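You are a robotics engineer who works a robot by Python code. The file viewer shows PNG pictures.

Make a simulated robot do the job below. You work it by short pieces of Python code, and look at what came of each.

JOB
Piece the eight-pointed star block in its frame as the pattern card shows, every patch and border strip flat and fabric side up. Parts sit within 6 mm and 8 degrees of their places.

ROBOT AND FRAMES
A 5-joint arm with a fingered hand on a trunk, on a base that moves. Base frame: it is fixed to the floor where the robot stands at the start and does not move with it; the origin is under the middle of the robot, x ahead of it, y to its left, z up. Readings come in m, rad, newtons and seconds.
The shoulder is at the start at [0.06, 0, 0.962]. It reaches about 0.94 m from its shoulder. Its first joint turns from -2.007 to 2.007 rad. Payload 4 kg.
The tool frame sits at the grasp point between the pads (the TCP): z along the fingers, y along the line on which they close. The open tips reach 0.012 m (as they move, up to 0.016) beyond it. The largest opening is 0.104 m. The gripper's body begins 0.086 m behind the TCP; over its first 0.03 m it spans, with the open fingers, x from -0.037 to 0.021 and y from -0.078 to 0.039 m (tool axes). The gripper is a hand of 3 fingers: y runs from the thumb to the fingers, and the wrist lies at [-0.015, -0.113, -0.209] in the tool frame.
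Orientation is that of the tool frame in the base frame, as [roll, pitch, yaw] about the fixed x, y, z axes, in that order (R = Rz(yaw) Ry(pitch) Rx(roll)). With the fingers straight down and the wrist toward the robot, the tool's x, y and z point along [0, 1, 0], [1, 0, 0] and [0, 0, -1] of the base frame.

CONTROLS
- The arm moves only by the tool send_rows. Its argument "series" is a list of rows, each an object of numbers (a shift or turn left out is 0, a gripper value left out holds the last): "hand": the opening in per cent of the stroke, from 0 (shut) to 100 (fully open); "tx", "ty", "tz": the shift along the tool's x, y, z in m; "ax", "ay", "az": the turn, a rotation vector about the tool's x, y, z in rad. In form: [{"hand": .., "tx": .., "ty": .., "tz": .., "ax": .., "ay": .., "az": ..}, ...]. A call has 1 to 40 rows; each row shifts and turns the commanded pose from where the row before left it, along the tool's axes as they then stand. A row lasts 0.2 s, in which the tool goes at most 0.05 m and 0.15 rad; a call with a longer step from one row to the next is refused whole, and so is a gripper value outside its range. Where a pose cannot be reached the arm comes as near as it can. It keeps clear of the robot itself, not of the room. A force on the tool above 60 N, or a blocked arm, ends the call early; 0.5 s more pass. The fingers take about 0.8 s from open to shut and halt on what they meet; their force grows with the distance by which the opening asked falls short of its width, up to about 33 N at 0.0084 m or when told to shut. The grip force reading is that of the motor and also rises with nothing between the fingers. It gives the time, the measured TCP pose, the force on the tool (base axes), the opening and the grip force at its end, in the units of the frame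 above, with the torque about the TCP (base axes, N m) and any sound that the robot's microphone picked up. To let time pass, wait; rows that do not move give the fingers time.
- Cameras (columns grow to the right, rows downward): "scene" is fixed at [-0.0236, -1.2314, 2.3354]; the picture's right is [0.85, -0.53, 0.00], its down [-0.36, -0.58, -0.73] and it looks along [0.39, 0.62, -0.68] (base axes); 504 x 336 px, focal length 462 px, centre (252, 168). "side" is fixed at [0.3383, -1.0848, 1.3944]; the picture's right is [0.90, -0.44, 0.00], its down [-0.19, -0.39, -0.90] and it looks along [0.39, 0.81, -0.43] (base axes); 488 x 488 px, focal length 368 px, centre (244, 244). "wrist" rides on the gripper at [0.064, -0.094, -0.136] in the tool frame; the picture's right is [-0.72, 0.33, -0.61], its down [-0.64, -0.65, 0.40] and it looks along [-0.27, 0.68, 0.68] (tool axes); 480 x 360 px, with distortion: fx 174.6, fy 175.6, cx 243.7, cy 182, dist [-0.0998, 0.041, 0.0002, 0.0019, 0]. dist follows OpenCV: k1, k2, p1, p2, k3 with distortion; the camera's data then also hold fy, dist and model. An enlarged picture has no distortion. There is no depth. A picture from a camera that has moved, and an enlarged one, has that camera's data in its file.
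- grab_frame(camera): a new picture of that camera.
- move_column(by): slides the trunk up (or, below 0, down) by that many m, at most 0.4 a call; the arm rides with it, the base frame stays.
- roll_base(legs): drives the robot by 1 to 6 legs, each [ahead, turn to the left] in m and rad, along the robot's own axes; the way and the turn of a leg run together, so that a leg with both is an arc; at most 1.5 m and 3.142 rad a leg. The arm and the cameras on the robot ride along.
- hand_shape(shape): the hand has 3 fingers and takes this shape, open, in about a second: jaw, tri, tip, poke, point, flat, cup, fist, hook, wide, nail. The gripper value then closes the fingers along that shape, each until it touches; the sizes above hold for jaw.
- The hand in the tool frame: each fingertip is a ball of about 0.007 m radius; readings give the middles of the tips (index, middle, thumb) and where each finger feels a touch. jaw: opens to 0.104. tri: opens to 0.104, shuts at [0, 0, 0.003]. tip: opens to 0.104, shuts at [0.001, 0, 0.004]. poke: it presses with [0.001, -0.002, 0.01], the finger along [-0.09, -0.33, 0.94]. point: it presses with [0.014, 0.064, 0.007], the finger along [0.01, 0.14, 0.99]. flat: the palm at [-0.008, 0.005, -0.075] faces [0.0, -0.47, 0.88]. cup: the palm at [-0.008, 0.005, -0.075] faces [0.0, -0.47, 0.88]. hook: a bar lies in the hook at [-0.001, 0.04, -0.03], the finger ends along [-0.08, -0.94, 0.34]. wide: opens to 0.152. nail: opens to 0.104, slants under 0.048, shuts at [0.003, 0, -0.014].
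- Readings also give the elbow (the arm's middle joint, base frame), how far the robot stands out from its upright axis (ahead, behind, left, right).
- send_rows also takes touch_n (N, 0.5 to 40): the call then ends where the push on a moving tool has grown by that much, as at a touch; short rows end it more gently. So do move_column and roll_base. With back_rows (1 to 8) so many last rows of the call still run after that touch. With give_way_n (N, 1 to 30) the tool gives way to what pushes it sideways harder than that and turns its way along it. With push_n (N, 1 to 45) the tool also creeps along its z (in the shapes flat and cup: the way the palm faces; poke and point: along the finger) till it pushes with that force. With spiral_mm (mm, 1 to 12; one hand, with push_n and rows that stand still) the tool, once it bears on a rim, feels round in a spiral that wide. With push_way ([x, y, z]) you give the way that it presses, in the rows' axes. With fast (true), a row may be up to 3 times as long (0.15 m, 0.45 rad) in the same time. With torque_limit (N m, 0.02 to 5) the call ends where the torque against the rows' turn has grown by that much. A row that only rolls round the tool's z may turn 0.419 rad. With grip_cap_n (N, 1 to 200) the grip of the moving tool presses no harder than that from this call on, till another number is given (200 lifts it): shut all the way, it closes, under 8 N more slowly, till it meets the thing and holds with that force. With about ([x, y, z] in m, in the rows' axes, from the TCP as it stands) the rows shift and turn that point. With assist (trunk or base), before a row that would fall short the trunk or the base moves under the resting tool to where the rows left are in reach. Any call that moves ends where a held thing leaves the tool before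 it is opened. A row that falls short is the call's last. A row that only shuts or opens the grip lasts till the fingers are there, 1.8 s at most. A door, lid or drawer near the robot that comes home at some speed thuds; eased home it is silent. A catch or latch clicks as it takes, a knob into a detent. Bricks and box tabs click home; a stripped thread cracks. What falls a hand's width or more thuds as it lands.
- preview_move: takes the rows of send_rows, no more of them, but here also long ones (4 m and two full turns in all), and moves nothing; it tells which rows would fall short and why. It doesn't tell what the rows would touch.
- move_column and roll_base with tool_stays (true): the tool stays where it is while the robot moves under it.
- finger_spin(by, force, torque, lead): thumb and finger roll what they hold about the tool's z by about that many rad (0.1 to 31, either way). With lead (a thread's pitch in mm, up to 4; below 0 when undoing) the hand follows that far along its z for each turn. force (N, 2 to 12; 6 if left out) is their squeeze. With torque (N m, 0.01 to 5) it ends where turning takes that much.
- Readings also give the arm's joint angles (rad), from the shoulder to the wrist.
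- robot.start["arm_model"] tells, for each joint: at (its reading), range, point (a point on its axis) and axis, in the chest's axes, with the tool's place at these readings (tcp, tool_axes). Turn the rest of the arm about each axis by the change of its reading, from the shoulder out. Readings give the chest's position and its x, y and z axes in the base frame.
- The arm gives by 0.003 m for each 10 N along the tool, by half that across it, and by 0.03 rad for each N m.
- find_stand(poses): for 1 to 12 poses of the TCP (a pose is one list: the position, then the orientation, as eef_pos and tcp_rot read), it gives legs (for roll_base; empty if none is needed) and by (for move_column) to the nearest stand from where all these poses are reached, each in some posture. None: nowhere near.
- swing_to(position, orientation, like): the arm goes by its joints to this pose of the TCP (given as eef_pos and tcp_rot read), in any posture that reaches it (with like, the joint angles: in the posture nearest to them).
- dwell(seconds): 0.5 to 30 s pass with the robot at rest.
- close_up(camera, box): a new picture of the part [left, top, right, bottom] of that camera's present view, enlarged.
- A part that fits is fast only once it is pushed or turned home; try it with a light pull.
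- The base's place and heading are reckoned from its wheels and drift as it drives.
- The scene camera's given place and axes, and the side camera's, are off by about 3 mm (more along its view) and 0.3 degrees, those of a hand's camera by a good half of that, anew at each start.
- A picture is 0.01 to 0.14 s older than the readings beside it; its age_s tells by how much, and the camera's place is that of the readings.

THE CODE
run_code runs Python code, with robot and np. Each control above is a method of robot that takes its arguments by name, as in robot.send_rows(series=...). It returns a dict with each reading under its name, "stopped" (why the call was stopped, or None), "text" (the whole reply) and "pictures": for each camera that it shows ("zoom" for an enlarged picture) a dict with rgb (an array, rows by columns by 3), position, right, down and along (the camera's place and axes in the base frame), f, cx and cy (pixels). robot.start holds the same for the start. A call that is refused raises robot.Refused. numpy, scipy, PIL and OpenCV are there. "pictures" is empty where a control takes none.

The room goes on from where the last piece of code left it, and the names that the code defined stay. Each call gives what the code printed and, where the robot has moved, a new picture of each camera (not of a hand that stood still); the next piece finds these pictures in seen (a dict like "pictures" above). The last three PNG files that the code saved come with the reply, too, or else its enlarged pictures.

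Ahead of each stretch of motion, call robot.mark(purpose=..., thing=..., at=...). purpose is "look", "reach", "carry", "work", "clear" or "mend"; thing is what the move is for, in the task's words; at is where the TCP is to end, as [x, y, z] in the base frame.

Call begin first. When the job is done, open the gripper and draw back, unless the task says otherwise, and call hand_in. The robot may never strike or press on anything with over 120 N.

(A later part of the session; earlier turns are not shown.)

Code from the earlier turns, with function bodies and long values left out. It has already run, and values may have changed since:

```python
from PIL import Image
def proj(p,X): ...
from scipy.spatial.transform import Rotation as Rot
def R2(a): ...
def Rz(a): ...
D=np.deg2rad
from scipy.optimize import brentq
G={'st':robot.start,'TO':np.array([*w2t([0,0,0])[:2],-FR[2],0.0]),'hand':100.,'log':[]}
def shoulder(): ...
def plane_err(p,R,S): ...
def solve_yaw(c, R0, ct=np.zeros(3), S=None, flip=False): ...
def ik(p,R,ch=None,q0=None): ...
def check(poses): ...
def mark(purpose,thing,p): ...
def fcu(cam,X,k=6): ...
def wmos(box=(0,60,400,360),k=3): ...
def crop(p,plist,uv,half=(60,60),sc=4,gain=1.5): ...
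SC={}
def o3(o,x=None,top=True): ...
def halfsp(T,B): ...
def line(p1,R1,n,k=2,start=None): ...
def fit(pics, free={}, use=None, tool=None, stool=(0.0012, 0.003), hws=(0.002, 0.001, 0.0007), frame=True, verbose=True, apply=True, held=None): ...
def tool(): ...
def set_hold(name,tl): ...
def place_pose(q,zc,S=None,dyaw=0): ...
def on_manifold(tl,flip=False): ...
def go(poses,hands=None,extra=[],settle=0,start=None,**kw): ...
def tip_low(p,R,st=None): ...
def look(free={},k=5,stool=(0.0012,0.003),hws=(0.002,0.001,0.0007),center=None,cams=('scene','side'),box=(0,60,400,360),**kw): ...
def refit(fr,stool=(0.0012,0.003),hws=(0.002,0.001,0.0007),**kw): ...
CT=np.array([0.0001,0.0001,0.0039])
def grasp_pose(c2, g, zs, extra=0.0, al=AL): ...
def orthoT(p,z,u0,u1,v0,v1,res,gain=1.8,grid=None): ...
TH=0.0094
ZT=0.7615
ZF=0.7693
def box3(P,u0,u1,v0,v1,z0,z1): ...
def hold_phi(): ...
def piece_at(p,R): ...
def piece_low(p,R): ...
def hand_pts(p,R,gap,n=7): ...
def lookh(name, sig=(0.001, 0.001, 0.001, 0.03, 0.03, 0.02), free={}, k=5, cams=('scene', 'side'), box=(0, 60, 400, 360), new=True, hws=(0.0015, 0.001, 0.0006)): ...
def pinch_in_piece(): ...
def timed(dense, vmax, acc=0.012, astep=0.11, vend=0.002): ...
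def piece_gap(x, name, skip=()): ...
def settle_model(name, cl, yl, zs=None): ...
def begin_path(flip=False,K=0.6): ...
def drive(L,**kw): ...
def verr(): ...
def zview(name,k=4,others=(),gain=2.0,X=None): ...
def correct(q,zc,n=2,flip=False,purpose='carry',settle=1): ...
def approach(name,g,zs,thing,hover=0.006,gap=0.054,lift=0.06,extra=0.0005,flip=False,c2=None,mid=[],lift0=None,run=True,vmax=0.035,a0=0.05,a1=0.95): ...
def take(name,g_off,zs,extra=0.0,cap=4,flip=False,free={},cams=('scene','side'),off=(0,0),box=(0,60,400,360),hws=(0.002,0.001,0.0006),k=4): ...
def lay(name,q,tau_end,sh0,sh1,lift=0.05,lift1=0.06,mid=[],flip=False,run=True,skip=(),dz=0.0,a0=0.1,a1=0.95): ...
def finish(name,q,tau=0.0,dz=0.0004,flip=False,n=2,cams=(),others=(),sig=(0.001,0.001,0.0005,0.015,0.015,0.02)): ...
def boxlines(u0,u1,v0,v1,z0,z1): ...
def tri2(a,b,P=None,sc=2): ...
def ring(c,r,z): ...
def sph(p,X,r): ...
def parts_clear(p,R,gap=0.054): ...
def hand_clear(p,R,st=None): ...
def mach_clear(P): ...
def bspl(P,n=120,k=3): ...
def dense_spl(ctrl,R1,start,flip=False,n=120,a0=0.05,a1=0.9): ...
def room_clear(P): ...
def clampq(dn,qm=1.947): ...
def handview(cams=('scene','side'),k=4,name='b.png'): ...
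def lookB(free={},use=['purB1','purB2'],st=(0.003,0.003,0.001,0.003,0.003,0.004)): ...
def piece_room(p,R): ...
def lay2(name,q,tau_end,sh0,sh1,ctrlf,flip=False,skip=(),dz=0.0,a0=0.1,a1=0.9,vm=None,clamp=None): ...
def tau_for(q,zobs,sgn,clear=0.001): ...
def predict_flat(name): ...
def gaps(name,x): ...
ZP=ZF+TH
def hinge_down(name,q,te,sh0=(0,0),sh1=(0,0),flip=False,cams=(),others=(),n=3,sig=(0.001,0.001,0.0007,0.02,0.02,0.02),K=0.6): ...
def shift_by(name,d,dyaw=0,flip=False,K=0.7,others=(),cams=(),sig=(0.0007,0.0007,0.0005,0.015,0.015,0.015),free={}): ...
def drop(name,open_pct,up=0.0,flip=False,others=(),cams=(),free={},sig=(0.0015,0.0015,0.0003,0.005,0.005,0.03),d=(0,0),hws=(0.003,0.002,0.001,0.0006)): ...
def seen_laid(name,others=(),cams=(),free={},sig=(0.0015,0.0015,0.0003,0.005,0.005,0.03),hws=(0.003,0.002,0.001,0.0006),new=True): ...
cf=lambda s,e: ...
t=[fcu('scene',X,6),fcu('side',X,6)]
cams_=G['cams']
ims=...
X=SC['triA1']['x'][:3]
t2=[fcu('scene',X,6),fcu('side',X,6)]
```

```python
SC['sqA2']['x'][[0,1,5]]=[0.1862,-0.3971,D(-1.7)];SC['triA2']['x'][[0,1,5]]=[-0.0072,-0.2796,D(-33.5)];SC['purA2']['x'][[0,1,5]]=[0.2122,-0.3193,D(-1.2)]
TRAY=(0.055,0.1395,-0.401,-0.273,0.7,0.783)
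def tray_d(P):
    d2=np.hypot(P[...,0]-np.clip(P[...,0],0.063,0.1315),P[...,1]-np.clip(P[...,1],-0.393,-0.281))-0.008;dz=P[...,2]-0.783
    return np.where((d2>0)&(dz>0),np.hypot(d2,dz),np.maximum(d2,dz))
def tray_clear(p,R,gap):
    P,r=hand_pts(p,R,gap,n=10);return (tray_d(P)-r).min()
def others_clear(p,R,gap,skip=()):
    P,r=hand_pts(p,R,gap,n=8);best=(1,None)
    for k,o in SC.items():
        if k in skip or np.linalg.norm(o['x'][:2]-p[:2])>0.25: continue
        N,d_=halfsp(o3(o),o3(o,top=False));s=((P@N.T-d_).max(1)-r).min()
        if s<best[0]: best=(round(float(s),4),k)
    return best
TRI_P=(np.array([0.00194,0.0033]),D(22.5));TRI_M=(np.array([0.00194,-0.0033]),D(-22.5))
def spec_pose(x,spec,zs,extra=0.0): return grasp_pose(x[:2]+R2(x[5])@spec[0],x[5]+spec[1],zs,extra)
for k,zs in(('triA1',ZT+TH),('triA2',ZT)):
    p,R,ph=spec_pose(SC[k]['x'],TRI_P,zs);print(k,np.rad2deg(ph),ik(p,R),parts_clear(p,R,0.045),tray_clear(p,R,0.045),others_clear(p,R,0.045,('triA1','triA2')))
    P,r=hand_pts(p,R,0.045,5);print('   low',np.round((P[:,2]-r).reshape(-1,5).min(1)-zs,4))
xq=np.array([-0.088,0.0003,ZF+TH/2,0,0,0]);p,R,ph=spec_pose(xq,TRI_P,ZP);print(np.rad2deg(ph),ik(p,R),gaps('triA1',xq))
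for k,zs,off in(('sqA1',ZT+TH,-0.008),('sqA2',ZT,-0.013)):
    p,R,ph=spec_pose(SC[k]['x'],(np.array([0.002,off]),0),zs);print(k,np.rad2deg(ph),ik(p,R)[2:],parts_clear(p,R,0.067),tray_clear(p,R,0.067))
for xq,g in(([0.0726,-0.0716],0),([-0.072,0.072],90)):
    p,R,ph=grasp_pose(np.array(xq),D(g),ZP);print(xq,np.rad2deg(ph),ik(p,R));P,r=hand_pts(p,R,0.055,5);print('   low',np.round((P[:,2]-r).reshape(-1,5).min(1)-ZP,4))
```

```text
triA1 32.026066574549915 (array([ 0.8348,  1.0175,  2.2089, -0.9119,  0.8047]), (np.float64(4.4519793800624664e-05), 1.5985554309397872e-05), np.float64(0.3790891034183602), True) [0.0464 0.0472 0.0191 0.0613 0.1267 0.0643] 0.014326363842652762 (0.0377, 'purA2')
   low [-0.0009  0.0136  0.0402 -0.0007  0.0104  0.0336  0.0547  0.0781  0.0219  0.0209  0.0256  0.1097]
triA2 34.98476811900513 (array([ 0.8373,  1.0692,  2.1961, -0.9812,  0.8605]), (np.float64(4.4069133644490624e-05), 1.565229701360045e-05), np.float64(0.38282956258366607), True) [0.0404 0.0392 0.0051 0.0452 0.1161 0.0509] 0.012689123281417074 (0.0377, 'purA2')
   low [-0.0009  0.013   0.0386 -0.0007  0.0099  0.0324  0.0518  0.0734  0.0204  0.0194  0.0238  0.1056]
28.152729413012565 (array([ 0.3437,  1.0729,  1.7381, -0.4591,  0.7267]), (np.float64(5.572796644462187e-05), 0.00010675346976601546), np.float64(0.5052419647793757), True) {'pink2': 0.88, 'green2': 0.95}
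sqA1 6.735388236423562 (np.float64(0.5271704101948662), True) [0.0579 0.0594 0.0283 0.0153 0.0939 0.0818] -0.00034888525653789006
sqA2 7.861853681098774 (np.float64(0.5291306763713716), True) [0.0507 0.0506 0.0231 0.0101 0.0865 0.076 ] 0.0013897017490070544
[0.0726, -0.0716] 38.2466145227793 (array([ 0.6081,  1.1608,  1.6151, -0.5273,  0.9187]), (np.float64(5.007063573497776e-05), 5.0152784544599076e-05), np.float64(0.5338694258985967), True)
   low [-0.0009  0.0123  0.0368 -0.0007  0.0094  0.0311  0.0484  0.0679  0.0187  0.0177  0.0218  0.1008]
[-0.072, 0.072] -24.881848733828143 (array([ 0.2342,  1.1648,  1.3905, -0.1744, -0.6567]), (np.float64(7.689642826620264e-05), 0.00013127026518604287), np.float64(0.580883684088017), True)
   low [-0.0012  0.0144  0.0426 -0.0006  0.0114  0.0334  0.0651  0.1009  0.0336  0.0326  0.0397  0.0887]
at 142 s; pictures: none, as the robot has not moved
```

```python
def room_clear(P):
    return np.minimum.reduce([0.57-P[...,1],box3(P,0.303,0.6,-2,0.6,0.96,1.3),mach_clear(P),box3(P,-0.16,0.05,-0.56,-0.38,0.7,0.805),box3(P,-0.16,0.04,-0.76,-0.56,0.7,0.835),box3(P,-0.16,0.03,-0.96,-0.76,0.7,0.805),box3(P,0.345,0.6,-0.37,-0.345,0.7,1),box3(P,-0.17,0.33,-1.5,-1.005,0.7,0.84)])
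def reach(name,spec,zs,thing,gap,hover=0.008,lift0=0.035,lift=0.045,mid=[],flip=False,run=True,skip=(),a0=0.05,a1=0.9):
    G['thing']=thing;p1,R1,ph=spec_pose(SC[name]['x'],spec,zs);hv=p1+[0,0,hover];s0=begin_path(flip);d=hv-s0[0];d[2]=0
    ctrl=[s0[0]+[0,0,lift0*0.6],s0[0]+[0,0,lift0]+d*0.15]+list(mid)+[hv+[0,0,lift]-d*0.15,hv+[0,0,lift*0.5],hv]
    dn=dense_spl(ctrl,R1,s0,flip,a0=a0,a1=a1);poses=timed(dn,0.038,astep=0.12);assert check(poses)
    print('clear',np.min([parts_clear(*x,gap) for x in dn[::4]],0),'tray %.4f'%min(tray_clear(*x,gap) for x in dn[::3]),'pieces',min(others_clear(*x,gap,(name,)+tuple(skip)) for x in dn[8::3]))
    hands=[None]*len(poses)
    if abs(gap-G['st']['finger_gap'])>0.0035: hands[min(3,len(poses)-1)]=gap/0.00104
    if run: mark('reach',thing,p1);go(poses,hands,settle=1)
    return poses
reach('triA1',TRI_P,ZT+TH,'white triangle patch',0.045,skip=('triA2',))
look({'triA1':[0.001,0.001,0,0,0,0.02]},center=SC['triA1']['x'][:3]);verr();zview('triA1',others=['triA2'],gain=1.3)
```

```text
n 14 bad [] q_end [ 0.8348  0.9917  2.2238 -0.901   0.8047] wrist dist 0.368 0.556
clear [0.0665 0.0636 0.0459 0.0993 0.1565 0.099 ] tray 0.0182 pieces (0.0107, 'purB2')
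t 144.9 stop None p [-0.005  -0.2787  0.7889] gam -8.32 phi 31.86 al -0.27 F [-0.1, -0.7, 0.2] gap 0.0474 grip 0.1
   tips [[-0.0001, 0.0313, 0.0036], [-0.0093, -0.0045, -0.047], [0.0, -0.0324, 0.0034]] chest z 1.1615 {}
   err mm [-0.63  0.91 -1.05] deg [-0.21 -0.24  0.4 ]
obs [167, 0, 10] med res 0.26
   triA1 [  -7.02 -279.27  775.6     0.      0.    -31.27] moved [ 0.27  0.07  0.    0.    0.   -0.04] sd [0.19 0.19 0.   0.   0.   0.33] n [9, 0, 10]
   tool [  -4.78 -279.06  790.16] moved [ 0.19 -0.33  1.26  0.24  0.02  0.15] sd [0.1  0.14 0.17 0.02 0.04 0.03]
   vision-aim [-0.44  0.58  0.21] [ 0.03 -0.22  0.55]
at 145 s; pictures: scene, wrist, side, b.png, a.png
```

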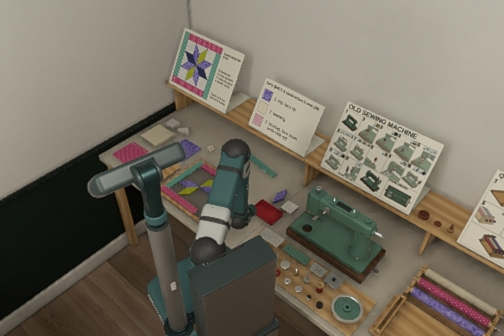

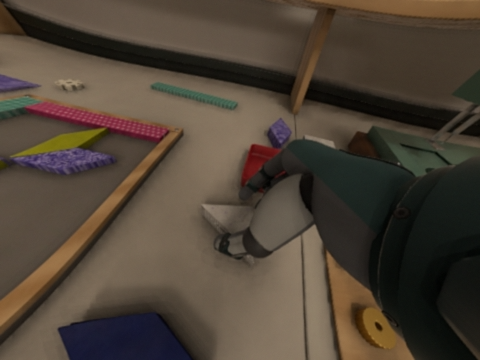

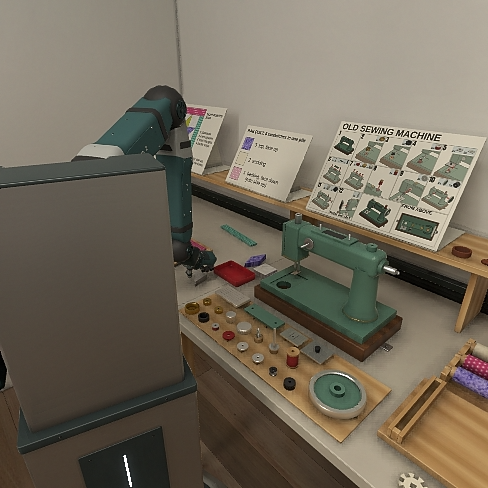

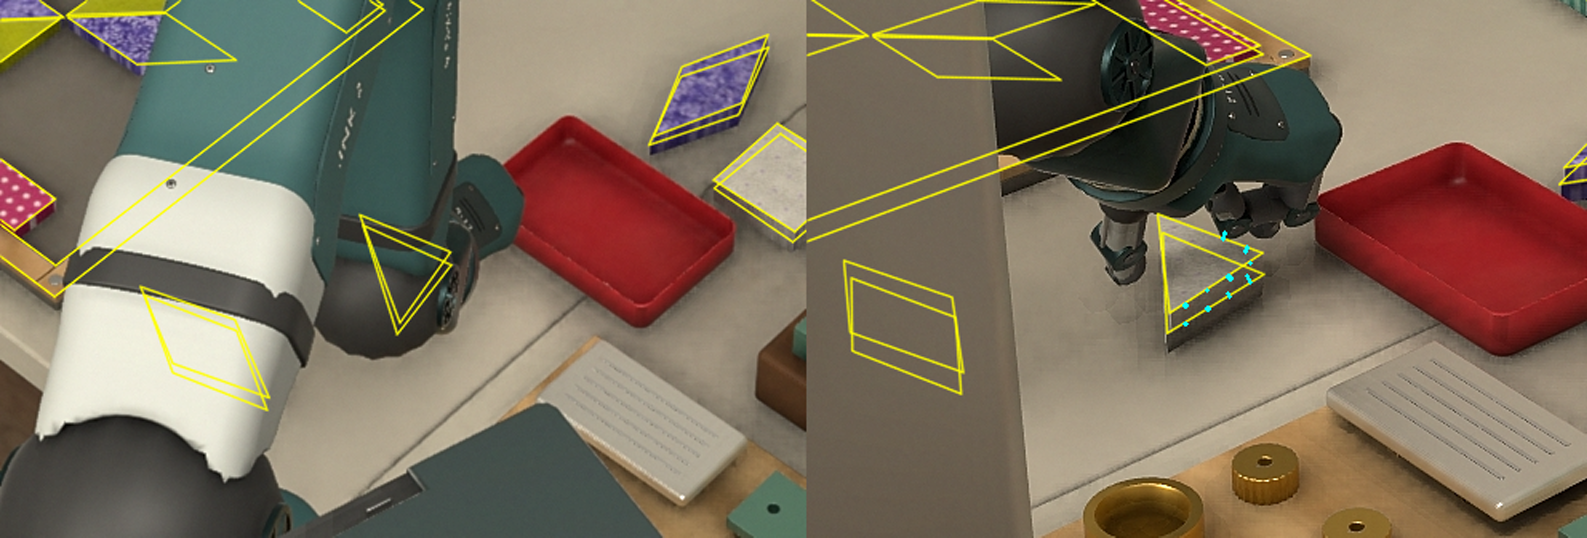

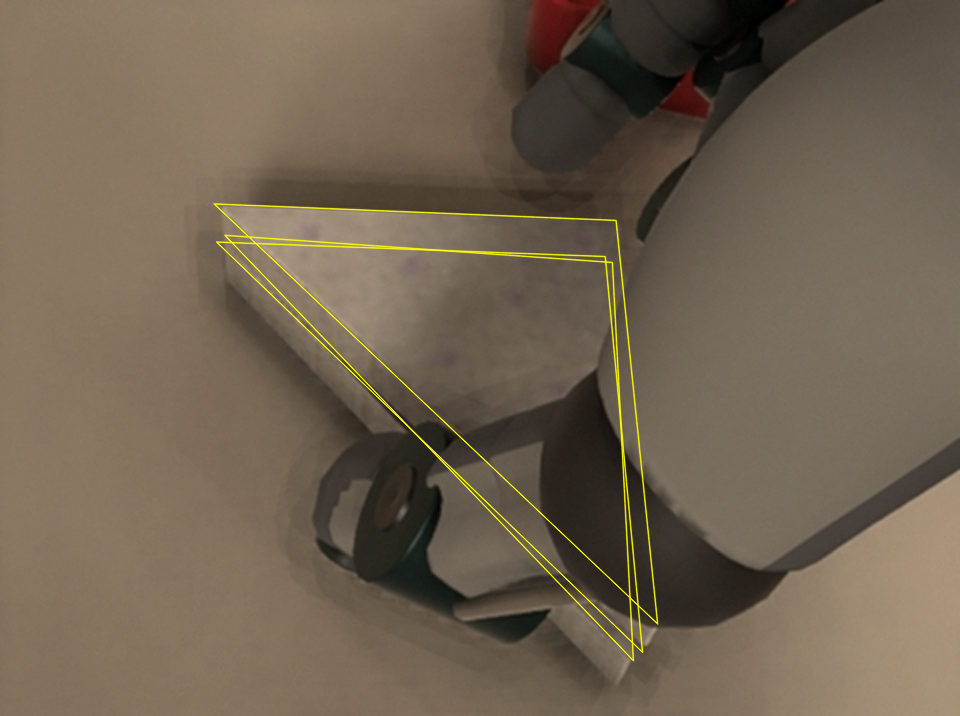

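```python
def take(name,spec,zs,extra=0.0,cap=4,flip=False,free={},cams=('scene','side'),box=(0,60,400,360),hws=(0.002,0.001,0.0006),k=4,gain=2.0,others=(),K=0.7,sig=(0.001,0.001,0.0002,0.003,0.003,0.02),frame=True):
    x=SC[name]['x'];p1,R1,ph=spec_pose(x,spec,zs,extra);s0=begin_path(flip,K);mark('reach',G['thing'],p1)
    go(line(p1,R1,2,start=s0),extra=[{'hand':0}],grip_cap_n=cap);G['held']=None
    G['pics']=[wmos(box)]+[fcu(cm,x[:3],5) for cm in cams]
    xs,tl=fit(G['pics'],free={},use=[k_ for k_ in SC if SC[k_]['ok'] and k_!=name],verbose=False)
    y=tl[1][:2,1];c=(tl[0]+tl[1]@[0,-0.001,0.0039])[:2]-R2(x[5])@spec[0];x[:2]+=y*(y@(c-x[:2]))
    refit({name:list(sig),**free},stool=(0.0005,0.002),hws=hws,tool=tl);set_hold(name,tool());verr()
    print('   in hand',np.round(G['inhand'][0]*1e3,2),'hold_phi %.1f'%hold_phi(),'tips above its bottom',np.round((np.array(tip_low(*tool()))-zs)*1e3,1),'pinch in piece',np.round(pinch_in_piece()[0]*1e3,1),np.round(np.rad2deg(np.arctan2(*pinch_in_piece()[1][1::-1])),1));zview(name,k=k,gain=gain,others=others)
take('triA1',TRI_P,ZT+TH,extra=-0.0008,gain=1.6,others=['triA2'])
```

```text
t 146.9 stop None p [-0.002  -0.2792  0.78  ] gam -8.70 phi 31.97 al -0.51 F [-0.2, 0.1, 0.1] gap 0.032 grip 2.8
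   tips [[-0.0001, 0.0223, 0.0044], [-0.0086, -0.004, -0.0502], [0.0006, -0.0244, 0.0018]] chest z 1.1614 {'touch': [[-0.0013, 0.017, 0.0025], None, [-0.0027, -0.0189, 0.0025]]}
   err mm [ 2.09  0.37 -1.15] deg [-0.17 -0.49  0.06]
obs [160, 0, 7] med res 0.29
   triA1 [  -6.52 -279.39  775.66    0.     -0.01  -31.58] moved [ 0.02 -0.05  0.06  0.   -0.01 -0.31] sd [0.33 0.3  0.19 0.17 0.17 0.58] n [6, 0, 7]
   tool [  -2.51 -280.17  781.83] moved [ 0.05 -0.06  0.07 -0.    0.03  0.02] sd [0.09 0.13 0.14 0.02 0.04 0.03]
   vision-aim [ 1.57 -0.6   0.68] [ 0.11 -0.16  0.28]
   in hand [-3.14 -4.1   5.31] hold_phi 32.2 tips above its bottom [0.2 1.8] pinch in piece [3.1 3.5 2.9] 23.1
at 147 s; pictures: scene, wrist, side, b.png, a.png
```

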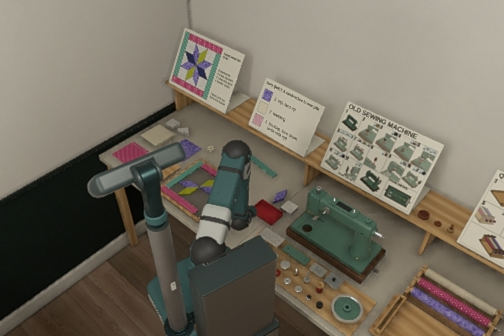

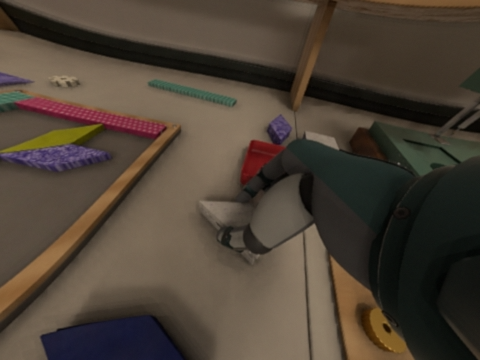

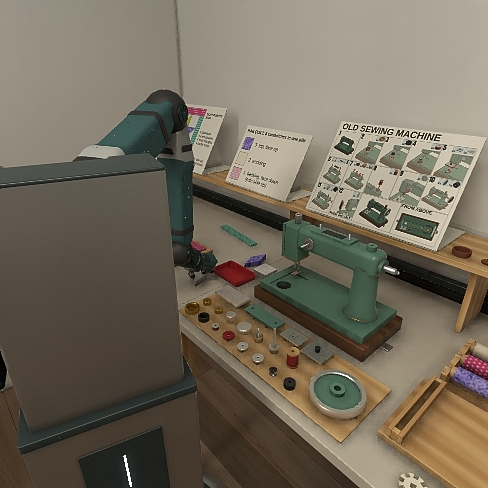

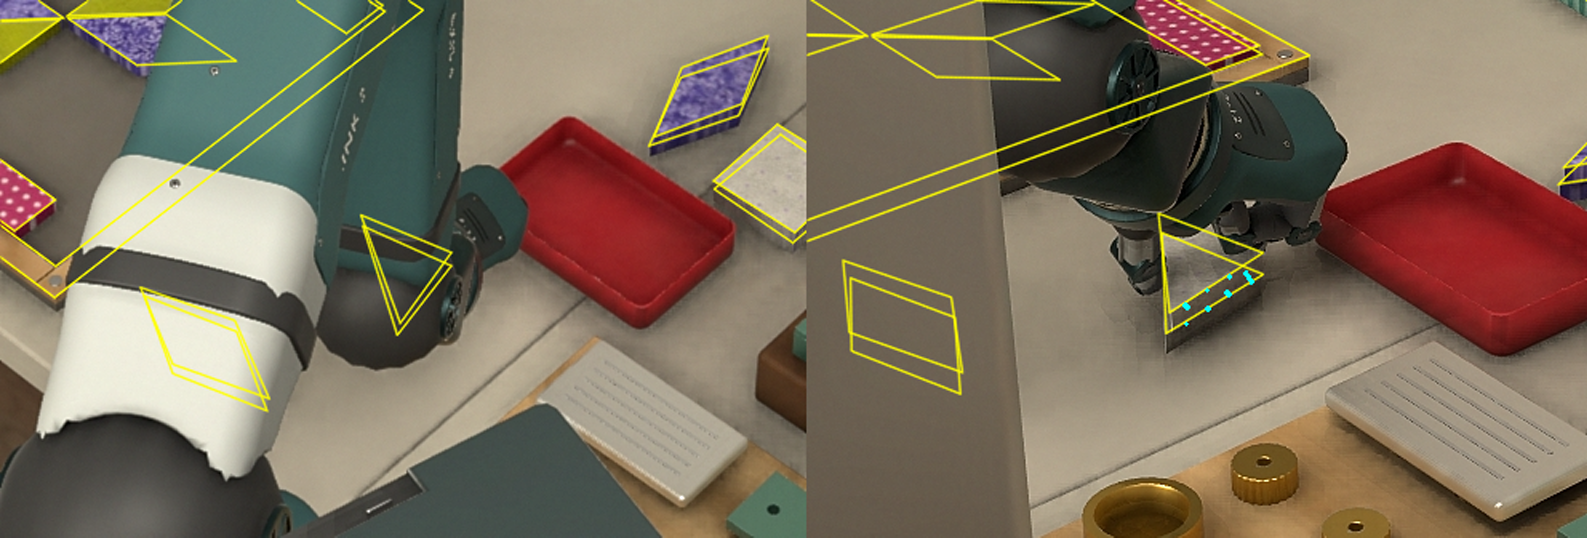

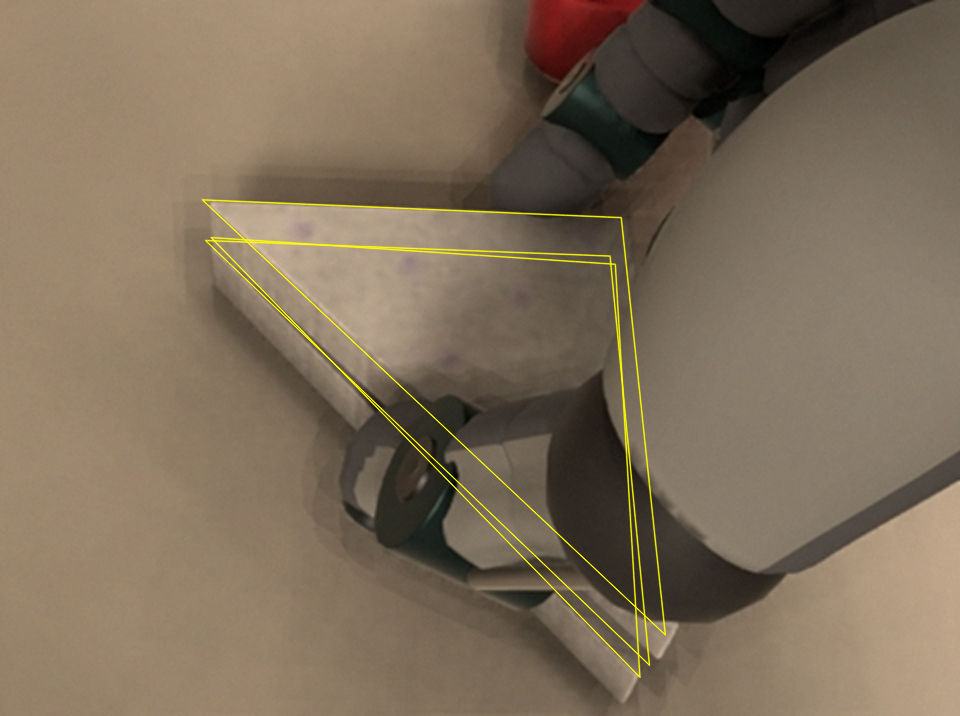

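```python
qN=np.array([-0.088,0.0003,0.0]);s0=begin_path();mark('carry',G['thing'],place_pose(qN,ZP+TH/2)[0])
go(line(*solve_yaw(s0[0]+[-0.0005,0.002,0.013],s0[1]),2,start=s0),settle=1)
lookh('triA1',sig=(0.001,0.001,0.0007,0.03,0.03,0.03),cams=('side',));verr();zview('triA1',gain=1.6)
```

```text
t 147.7 stop None p [-0.0016 -0.2783  0.7928] gam -8.52 phi 32.14 al -0.13 F [0.3, -0.2, -0.9] gap 0.0313 grip 3.1
   tips [[-0.0001, 0.0223, 0.0044], [-0.0094, -0.0036, -0.0528], [0.0006, -0.0244, 0.0018]] chest z 1.1614 {'touch': [[-0.0006, 0.0167, 0.0032], None, [-0.0027, -0.018, 0.0017]]}
   err mm [ 2.03 -0.35 -1.76] deg [-0.01 -0.04  0.1 ]
obs [169, 7] med res 0.28
   triA1 [  -7.15 -278.11  787.51    0.04   -1.23  -30.86] moved [ 0.24 -0.84  0.05  0.   -1.35  0.56] sd [0.55 0.4  0.48 0.81 1.07 0.77] n [6, 7]
   tool [  -3.36 -278.    793.64] moved [ 0.01  0.04  0.02 -0.01  0.01 -0.  ] sd [0.08 0.1  0.12 0.02 0.03 0.02]
   reading-vision [ 1.76 -0.28 -0.84] in hand [-3.83 -3.74  4.83] change [-0.69  0.36 -0.48] [-0.76 -0.52 -1.15] hold_phi 32.7 
   tips low [0.7829 0.7845] piece low [0.7834 0.7826 0.7825]
   vision-aim [ 0.27 -0.07 -0.91] [0.14 0.04 0.29]
at 148 s; pictures: scene, wrist, side, b.png, a.png
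```

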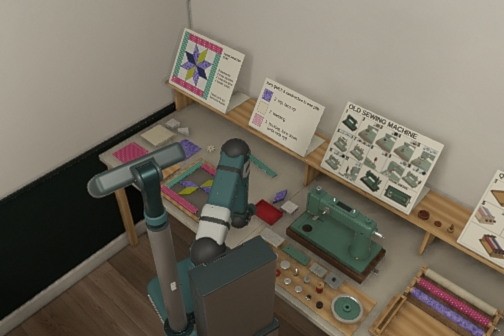

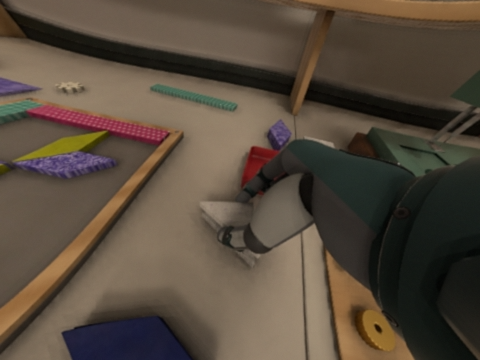

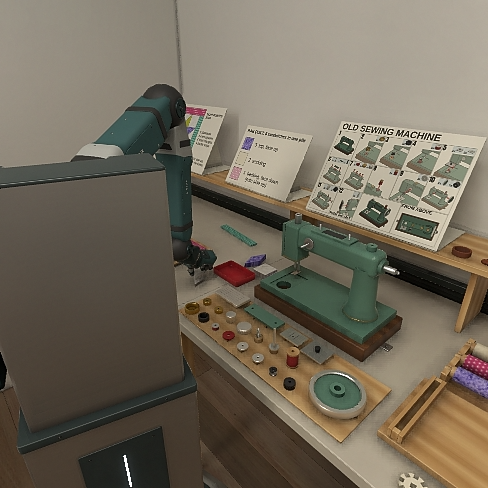

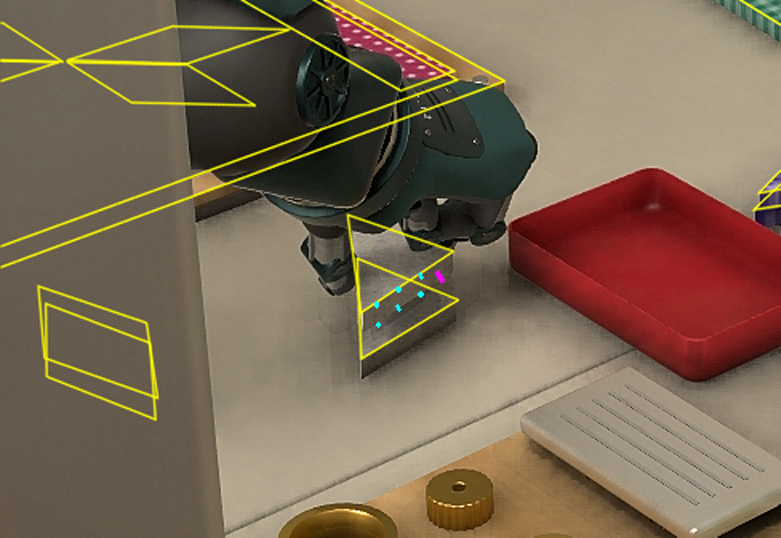

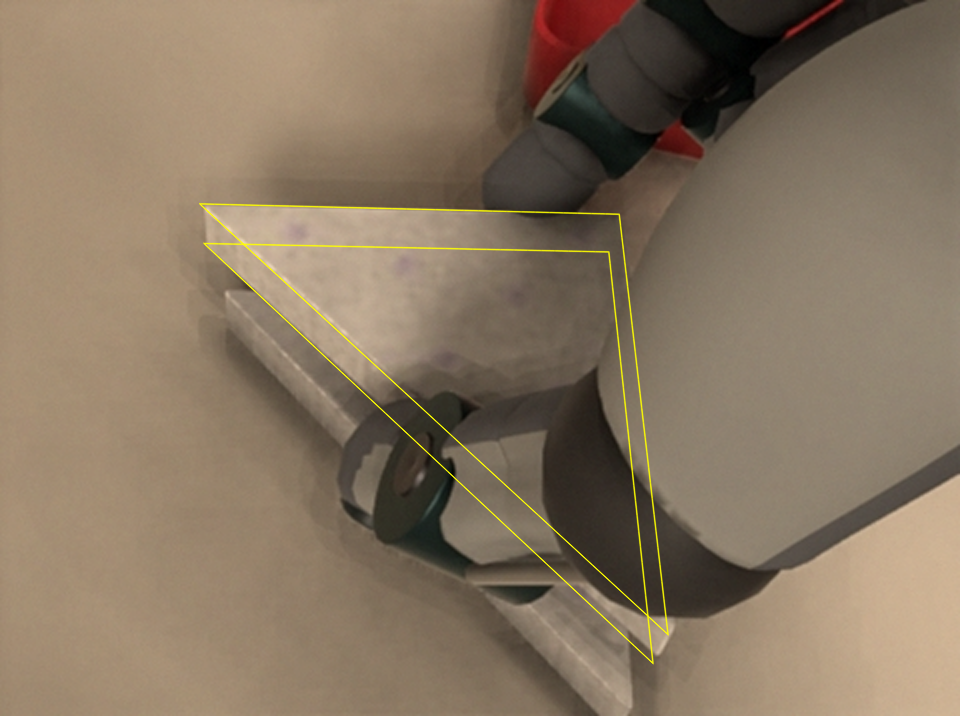

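```python
def carry(name,q,clear=0.005,lift0=0.025,lift=0.035,mid=[],flip=False,run=True,a0=0.1,a1=0.9,zobs=None,sh=(0,0),vm=None):
    zobs=ZP if zobs is None else zobs
    p1,R1,dl=place_pose(np.r_[q[:2]+sh,q[2]],ZP);p1[2]+=zobs+clear-min(tip_low(p1,R1));s0=begin_path(flip);d=p1-s0[0];d[2]=0
    ctrl=[s0[0]+[0,0,lift0*0.6],s0[0]+[0,0,lift0]+d*0.15]+list(mid)+[p1+[0,0,lift]-d*0.15,p1+[0,0,lift*0.5],p1]
    dn=dense_spl(ctrl,R1,s0,flip,a0=a0,a1=a1);poses=timed(dn,0.038,astep=0.12);assert check(poses);gap=G['st']['finger_gap']
    print('tilt %.1f'%np.rad2deg(dl),'clear',np.min([parts_clear(*x,gap) for x in dn[::4]],0),'tray %.4f'%min(tray_clear(*x,gap) for x in dn[::3]),'piece',min(piece_gap(piece_at(*x),name) for x in dn[6::2]),'room %.3f'%min(piece_room(*x) for x in dn[::3]),'low',np.round(piece_low(p1,R1)[:,2],4))
    if run: mark('carry',G['thing'],p1-[0,0,clear]);go(poses,settle=1)
    return poses
carry('triA1',qN,sh=np.array([0.001,-0.002]))
lookh('triA1',sig=(0.001,0.001,0.0008,0.03,0.03,0.03),box=(0,0,400,360),cams=());verr();zview('triA1',gain=1.8,others=['green2'],k=5)
```

```text
n 12 bad [] q_end [ 0.3464  1.055   1.7347 -0.4136  0.7244] wrist dist 0.37 0.506
tilt -5.4 clear [0.0697 0.0671 0.0498 0.1028 0.1603 0.1029] tray 0.0254 piece (np.float64(0.0018994049420682294), 'green2') room 0.074 low [0.7854 0.7804 0.7875]
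t 150.5 stop None p [-0.0839  0.0008  0.794 ] gam 22.87 phi 26.99 al 0.85 F [0.0, -0.4, -0.5] gap 0.0301 grip 3.9
   tips [[0.0006, 0.0215, 0.0043], [-0.0089, -0.0035, -0.0551], [0.0006, -0.0244, 0.0018]] chest z 1.1615 {'touch': [[-0.0011, 0.017, 0.0033], None, [-0.002, -0.0182, 0.0018]]}
   err mm [-0.06 -0.01 -1.09] deg [-0.22 -0.39  0.45]
obs [280] med res 0.20
   triA1 [-87.59  -3.52 788.21  -5.    -1.85   0.12] moved [ 0.25 -0.28 -0.02  0.02  0.46 -0.38] sd [0.48 0.54 0.72 1.52 1.24 1.03] n [6]
   tool [-84.78  -0.65 794.21] moved [ 0.   -0.01  0.    0.01  0.01  0.  ] sd [0.05 0.05 0.08 0.02 0.03 0.01]
   reading-vision [ 0.83  1.5  -0.21] in hand [-4.15 -3.61  4.69] change [-0.32  0.13 -0.14] [0.19 0.19 0.54] hold_phi 32.5 
   tips low [0.7833 0.7854] piece low [0.7844 0.7795 0.7866]
   vision-aim [-0.89 -1.51 -0.88] [-0.05 -0.25  0.5 ]
at 151 s; pictures: scene, wrist, side, a.png
```

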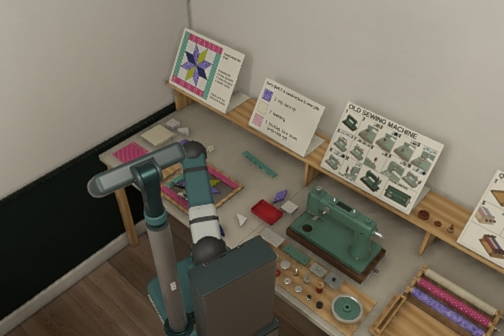

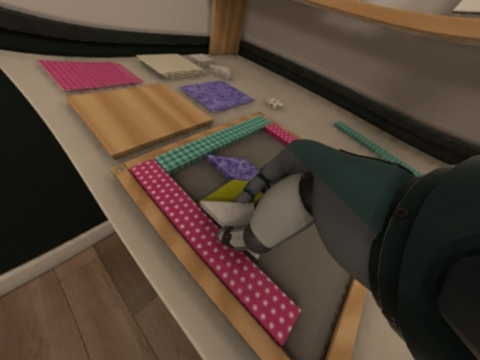

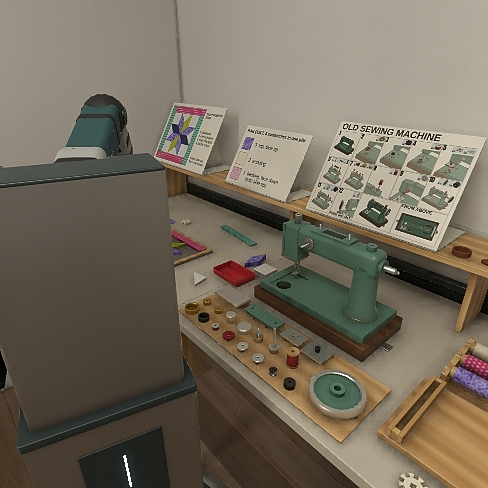

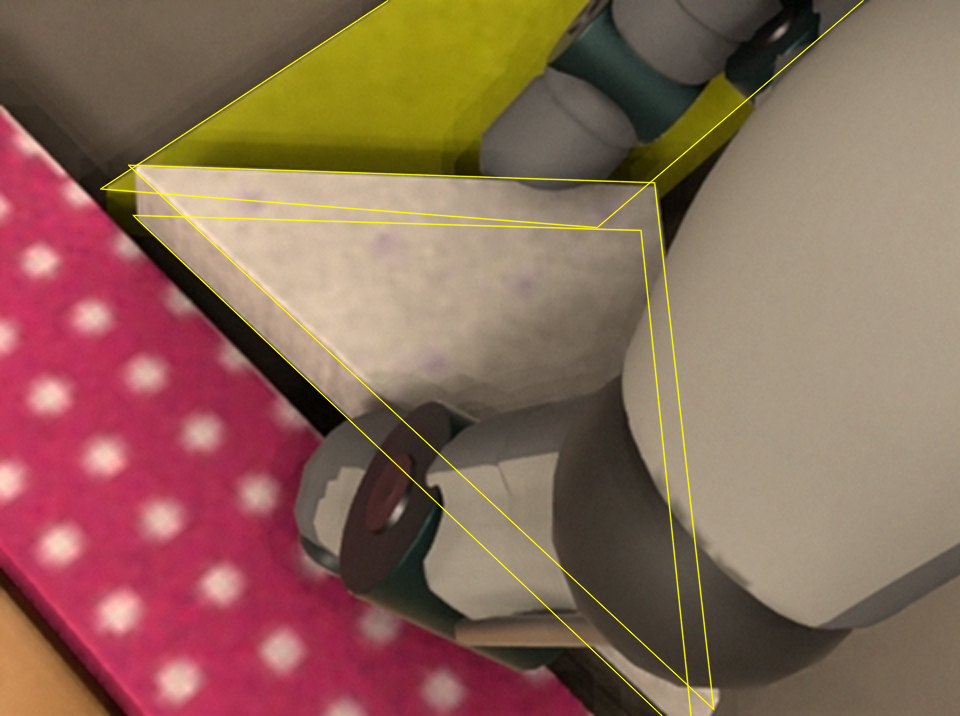

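```python
def settle_in(name,q,clear=0.001,flip=False,K=0.7,others=(),cams=(),k=5,gain=1.8,sig=(0.0006,0.0006,0.0005,0.02,0.02,0.02),zobs=None,free={},n=2,pre=None):
    zobs=(ZP,ZP+0.0008) if zobs is None else zobs;p1,R1,dl=place_pose(q,ZP);p1[2]+=max(z_+clear-t_ for z_,t_ in zip(zobs,tip_low(p1,R1)))
    for _ in range(2):
        x0=SC[name]['x'].copy();SC[name]['x']=piece_at(p1,R1);p1[:2]+=q[:2]-predict_flat(name)[:2];SC[name]['x']=x0
    p1,R1=on_manifold((p1,R1),flip)
    s0=begin_path(flip,K);mark('carry',G['thing'],p1);print('move',np.round((p1-s0[0])*1e3,2),'tilt %.1f'%np.rad2deg(dl))
    go(line(p1,R1,n,start=s0),settle=1);report(name,q,others,cams,k,gain,sig,free)
def report(name,q,others=(),cams=(),k=5,gain=1.8,sig=(0.0006,0.0006,0.0005,0.02,0.02,0.02),free={},new=True):
    lookh(name,sig=sig,box=(0,0,400,360),cams=cams,free=free,new=new);verr();zview(name,gain=gain,others=others,k=k);xf=predict_flat(name)
    print('   would lie at',np.round(xf[[0,1,5]]*[1e3,1e3,57.3],2),'target',np.round(q*[1e3,1e3,57.3],2),gaps(name,xf))
settle_in('triA1',qN,others=['green2'],k=4)
```

```text
move [-0.92  3.87 -3.98] tilt -5.1
t 151.2 stop None p [-0.0852  0.0023  0.7914] gam 22.91 phi 27.28 al 0.79 F [0.4, -0.2, 2.0] gap 0.0301 grip 3.8
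   tips [[0.0006, 0.0215, 0.0043], [-0.0089, -0.0035, -0.0551], [0.0006, -0.0244, 0.0018]] chest z 1.1615 {'touch': [[-0.0028, 0.0178, 0.0054], None, [-0.0016, -0.0191, 0.0025]]}
   err mm [ 0.23 -1.41  0.91] deg [-0.18  0.05  0.04]
obs [277] med res 0.20
   triA1 [-88.27  -1.01 785.11  -4.88  -1.79   0.05] moved [-0.01 -0.1  -0.04 -0.02 -0.01 -0.12] sd [0.36 0.38 0.46 1.02 0.96 0.77] n [6]
   tool [-85.44   1.95 791.17] moved [ 0.   -0.    0.    0.    0.01 -0.  ] sd [0.05 0.05 0.08 0.02 0.02 0.01]
   reading-vision [0.24 0.31 0.23] in hand [-4.25 -3.66  4.69] change [-0.1  -0.05  0.  ] [-0.06 -0.02  0.11] hold_phi 32.5 
   tips low [0.7803 0.7823] piece low [0.7813 0.7765 0.7835]
   vision-aim [-0.01 -1.73  0.68] [-0.16  0.21  0.12]
   would lie at [-88.06  -1.58   0.05] target [-88.    0.3   0. ] {'pink2': 0.81, 'green2': 2.35}
at 151 s; pictures: scene, wrist, side, a.png
```

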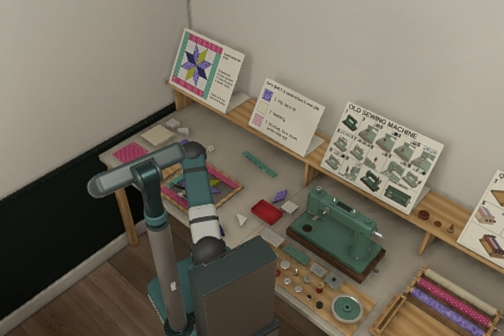

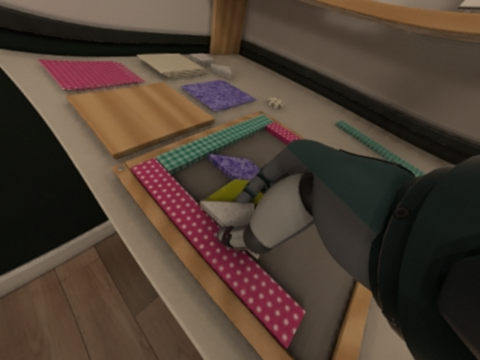

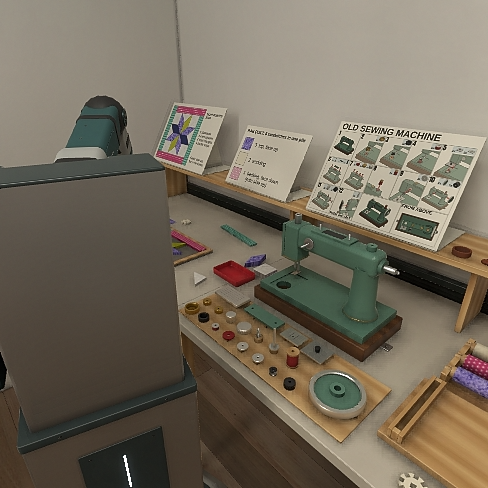

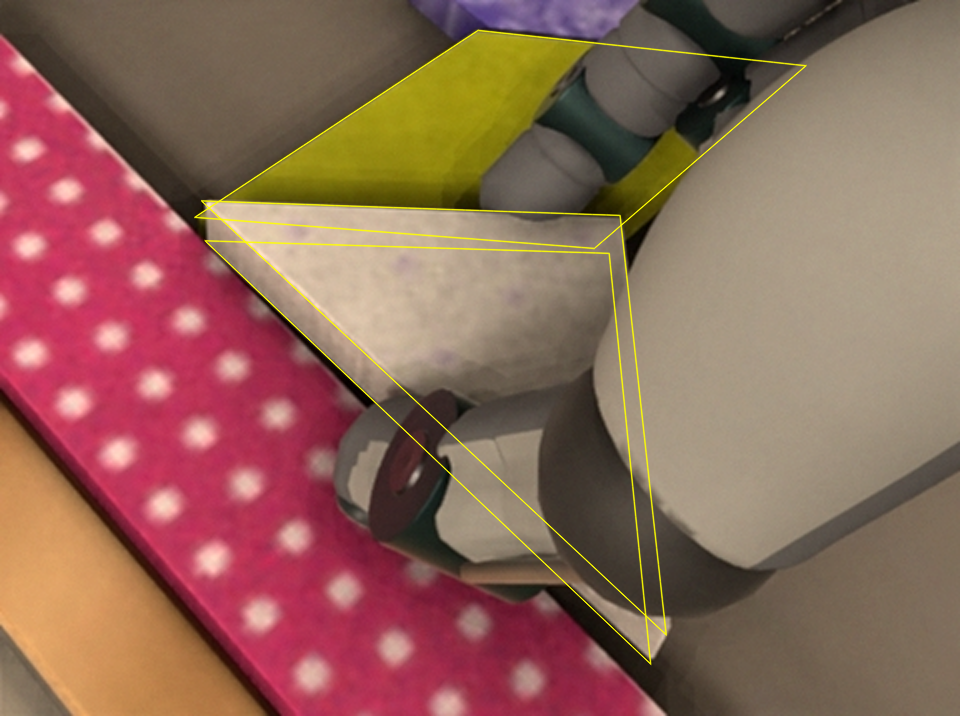

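```python
def shift_free(name,q,d,dyaw=0,flip=False,K=0.7,**kw):
    p,R=tool();c=p+R@CT+np.array(d);al=np.arcsin(-R[2,1]);s0=begin_path(flip,K)
    def T(dl): R1=Rz(dyaw)@R@Rot.from_rotvec([0,dl,0]).as_matrix();return c-R1@CT,R1
    p1,R1=T(brentq(lambda dl:plane_err(*T(dl),shoulder()),-0.3,0.3));mark('carry',G['thing'],p1);print('move',np.round((p1-s0[0])*1e3,2))
    go(line(p1,R1,1,start=s0),settle=1);report(name,q,**kw)
shift_free('triA1',qN,[0.0,0.002,0.0003],others=['green2'],k=4,free={'green2':[0.0004,0.0004,0,0,0,0.005]})
```

```text
move [0.07 1.37 0.9 ]
t 151.8 stop None p [-0.0839  0.0052  0.7896] gam 22.85 phi 27.33 al 0.79 F [0.2, -1.4, 2.1] gap 0.0301 grip 4.0
   tips [[0.0006, 0.0215, 0.0043], [-0.0089, -0.0035, -0.0551], [0.0006, -0.0244, 0.0018]] chest z 1.1615 {'touch': [[-0.0028, 0.0189, 0.0054], None, [-0.0016, -0.0193, 0.0019]]}
   err mm [ 1.54  1.26 -1.88] deg [ 0.22 -0.05 -0.14]
obs [279] med res 0.20
   triA1 [-87.71   1.25 784.84  -4.85  -1.72   0.11] moved [-0.06 -0.05 -0.03 -0.03  0.08  0.02] sd [0.36 0.38 0.46 1.02 0.96 0.77] n [6]
   green2 [-51.79  21.92 774.     0.     0.   -22.39] moved [-0.    0.12  0.    0.    0.    0.01] sd [0.4  0.16 0.   0.   0.   0.27] n [3]
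   tool [-84.82   4.25 790.95] moved [-0.   -0.    0.01  0.    0.    0.  ] sd [0.05 0.05 0.07 0.02 0.02 0.01]
   reading-vision [ 0.93  0.97 -1.35] in hand [-4.29 -3.73  4.72] change [-0.04 -0.07  0.03] [ 0.08 -0.    0.03] hold_phi 32.5 
   tips low [0.7801 0.7821] piece low [0.781  0.7763 0.7832]
   vision-aim [ 0.61  0.29 -0.53] [0.25 0.07 0.04]
   would lie at [-87.51   0.69   0.11] target [-88.    0.3   0. ] {'pink2': 1.32, 'green2': 0.48}
at 152 s; pictures: scene, wrist, side, a.png
```

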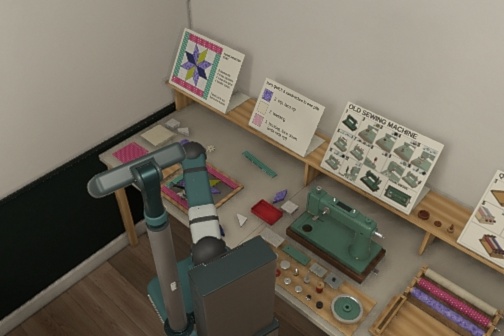

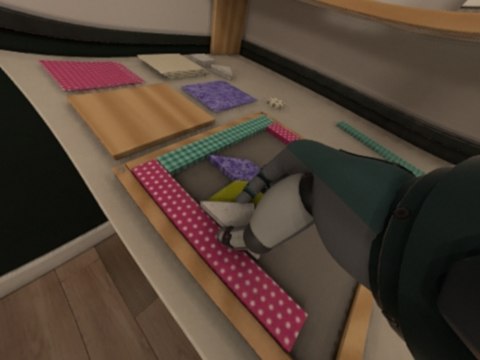

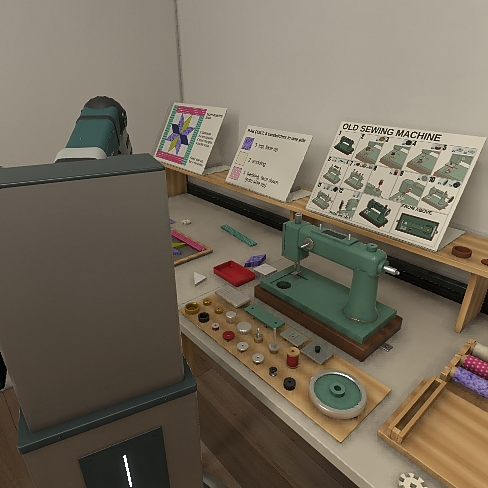

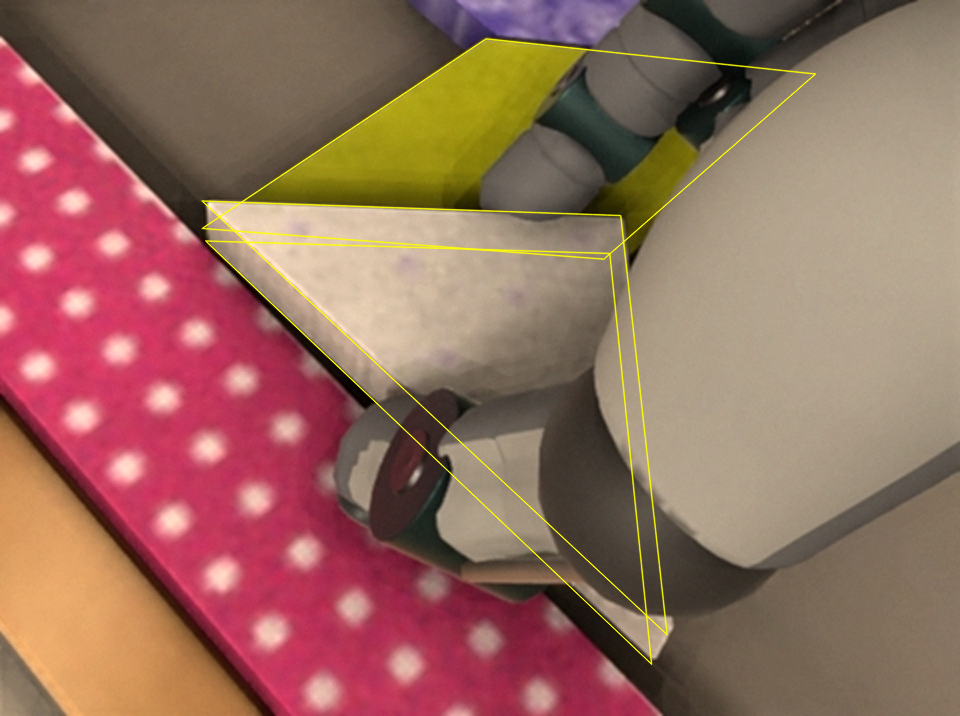

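```python
drop('triA1',38,up=0.0014,others=['green2'],free={'green2':[0.0005,0.0005,0,0,0,0.008]},sig=(0.0015,0.0015,0.001,0.02,0.02,0.03));zview('triA1',gain=1.8,others=['green2'],k=4)
```

```text
t 153.4 stop None p [-0.084   0.0056  0.7922] gam 22.90 phi 27.28 al 0.90 F [0.3, 0.6, 0.0] gap 0.0398 grip 0.1
   tips [[0.0001, 0.0269, 0.0039], [-0.0094, -0.0038, -0.0486], [-0.0004, -0.0281, 0.0032]] chest z 1.1614 {}
   err mm [0.86 0.95 0.49] deg [-0.12 -0.05  0.13]
obs [278] med res 0.21
   triA1 [-87.88   0.76 773.95  -0.08  -0.1    0.59] moved [-0.37  0.07 -0.05 -0.08 -0.1   0.48] sd [0.5  0.57 0.92 1.1  1.08 0.76] n [6]
   green2 [-52.55  21.94 774.     0.     0.   -22.22] moved [-0.76  0.02  0.    0.    0.    0.17] sd [0.3  0.17 0.   0.   0.   0.32] n [8]
   tool [-84.71   5.42 792.33] moved [ 0.   -0.01  0.    0.    0.    0.  ] sd [0.05 0.05 0.08 0.02 0.03 0.01]
   gaps {'pink2': 0.6, 'green2': 0.07}
at 153 s; pictures: scene, wrist, side, a.png
```

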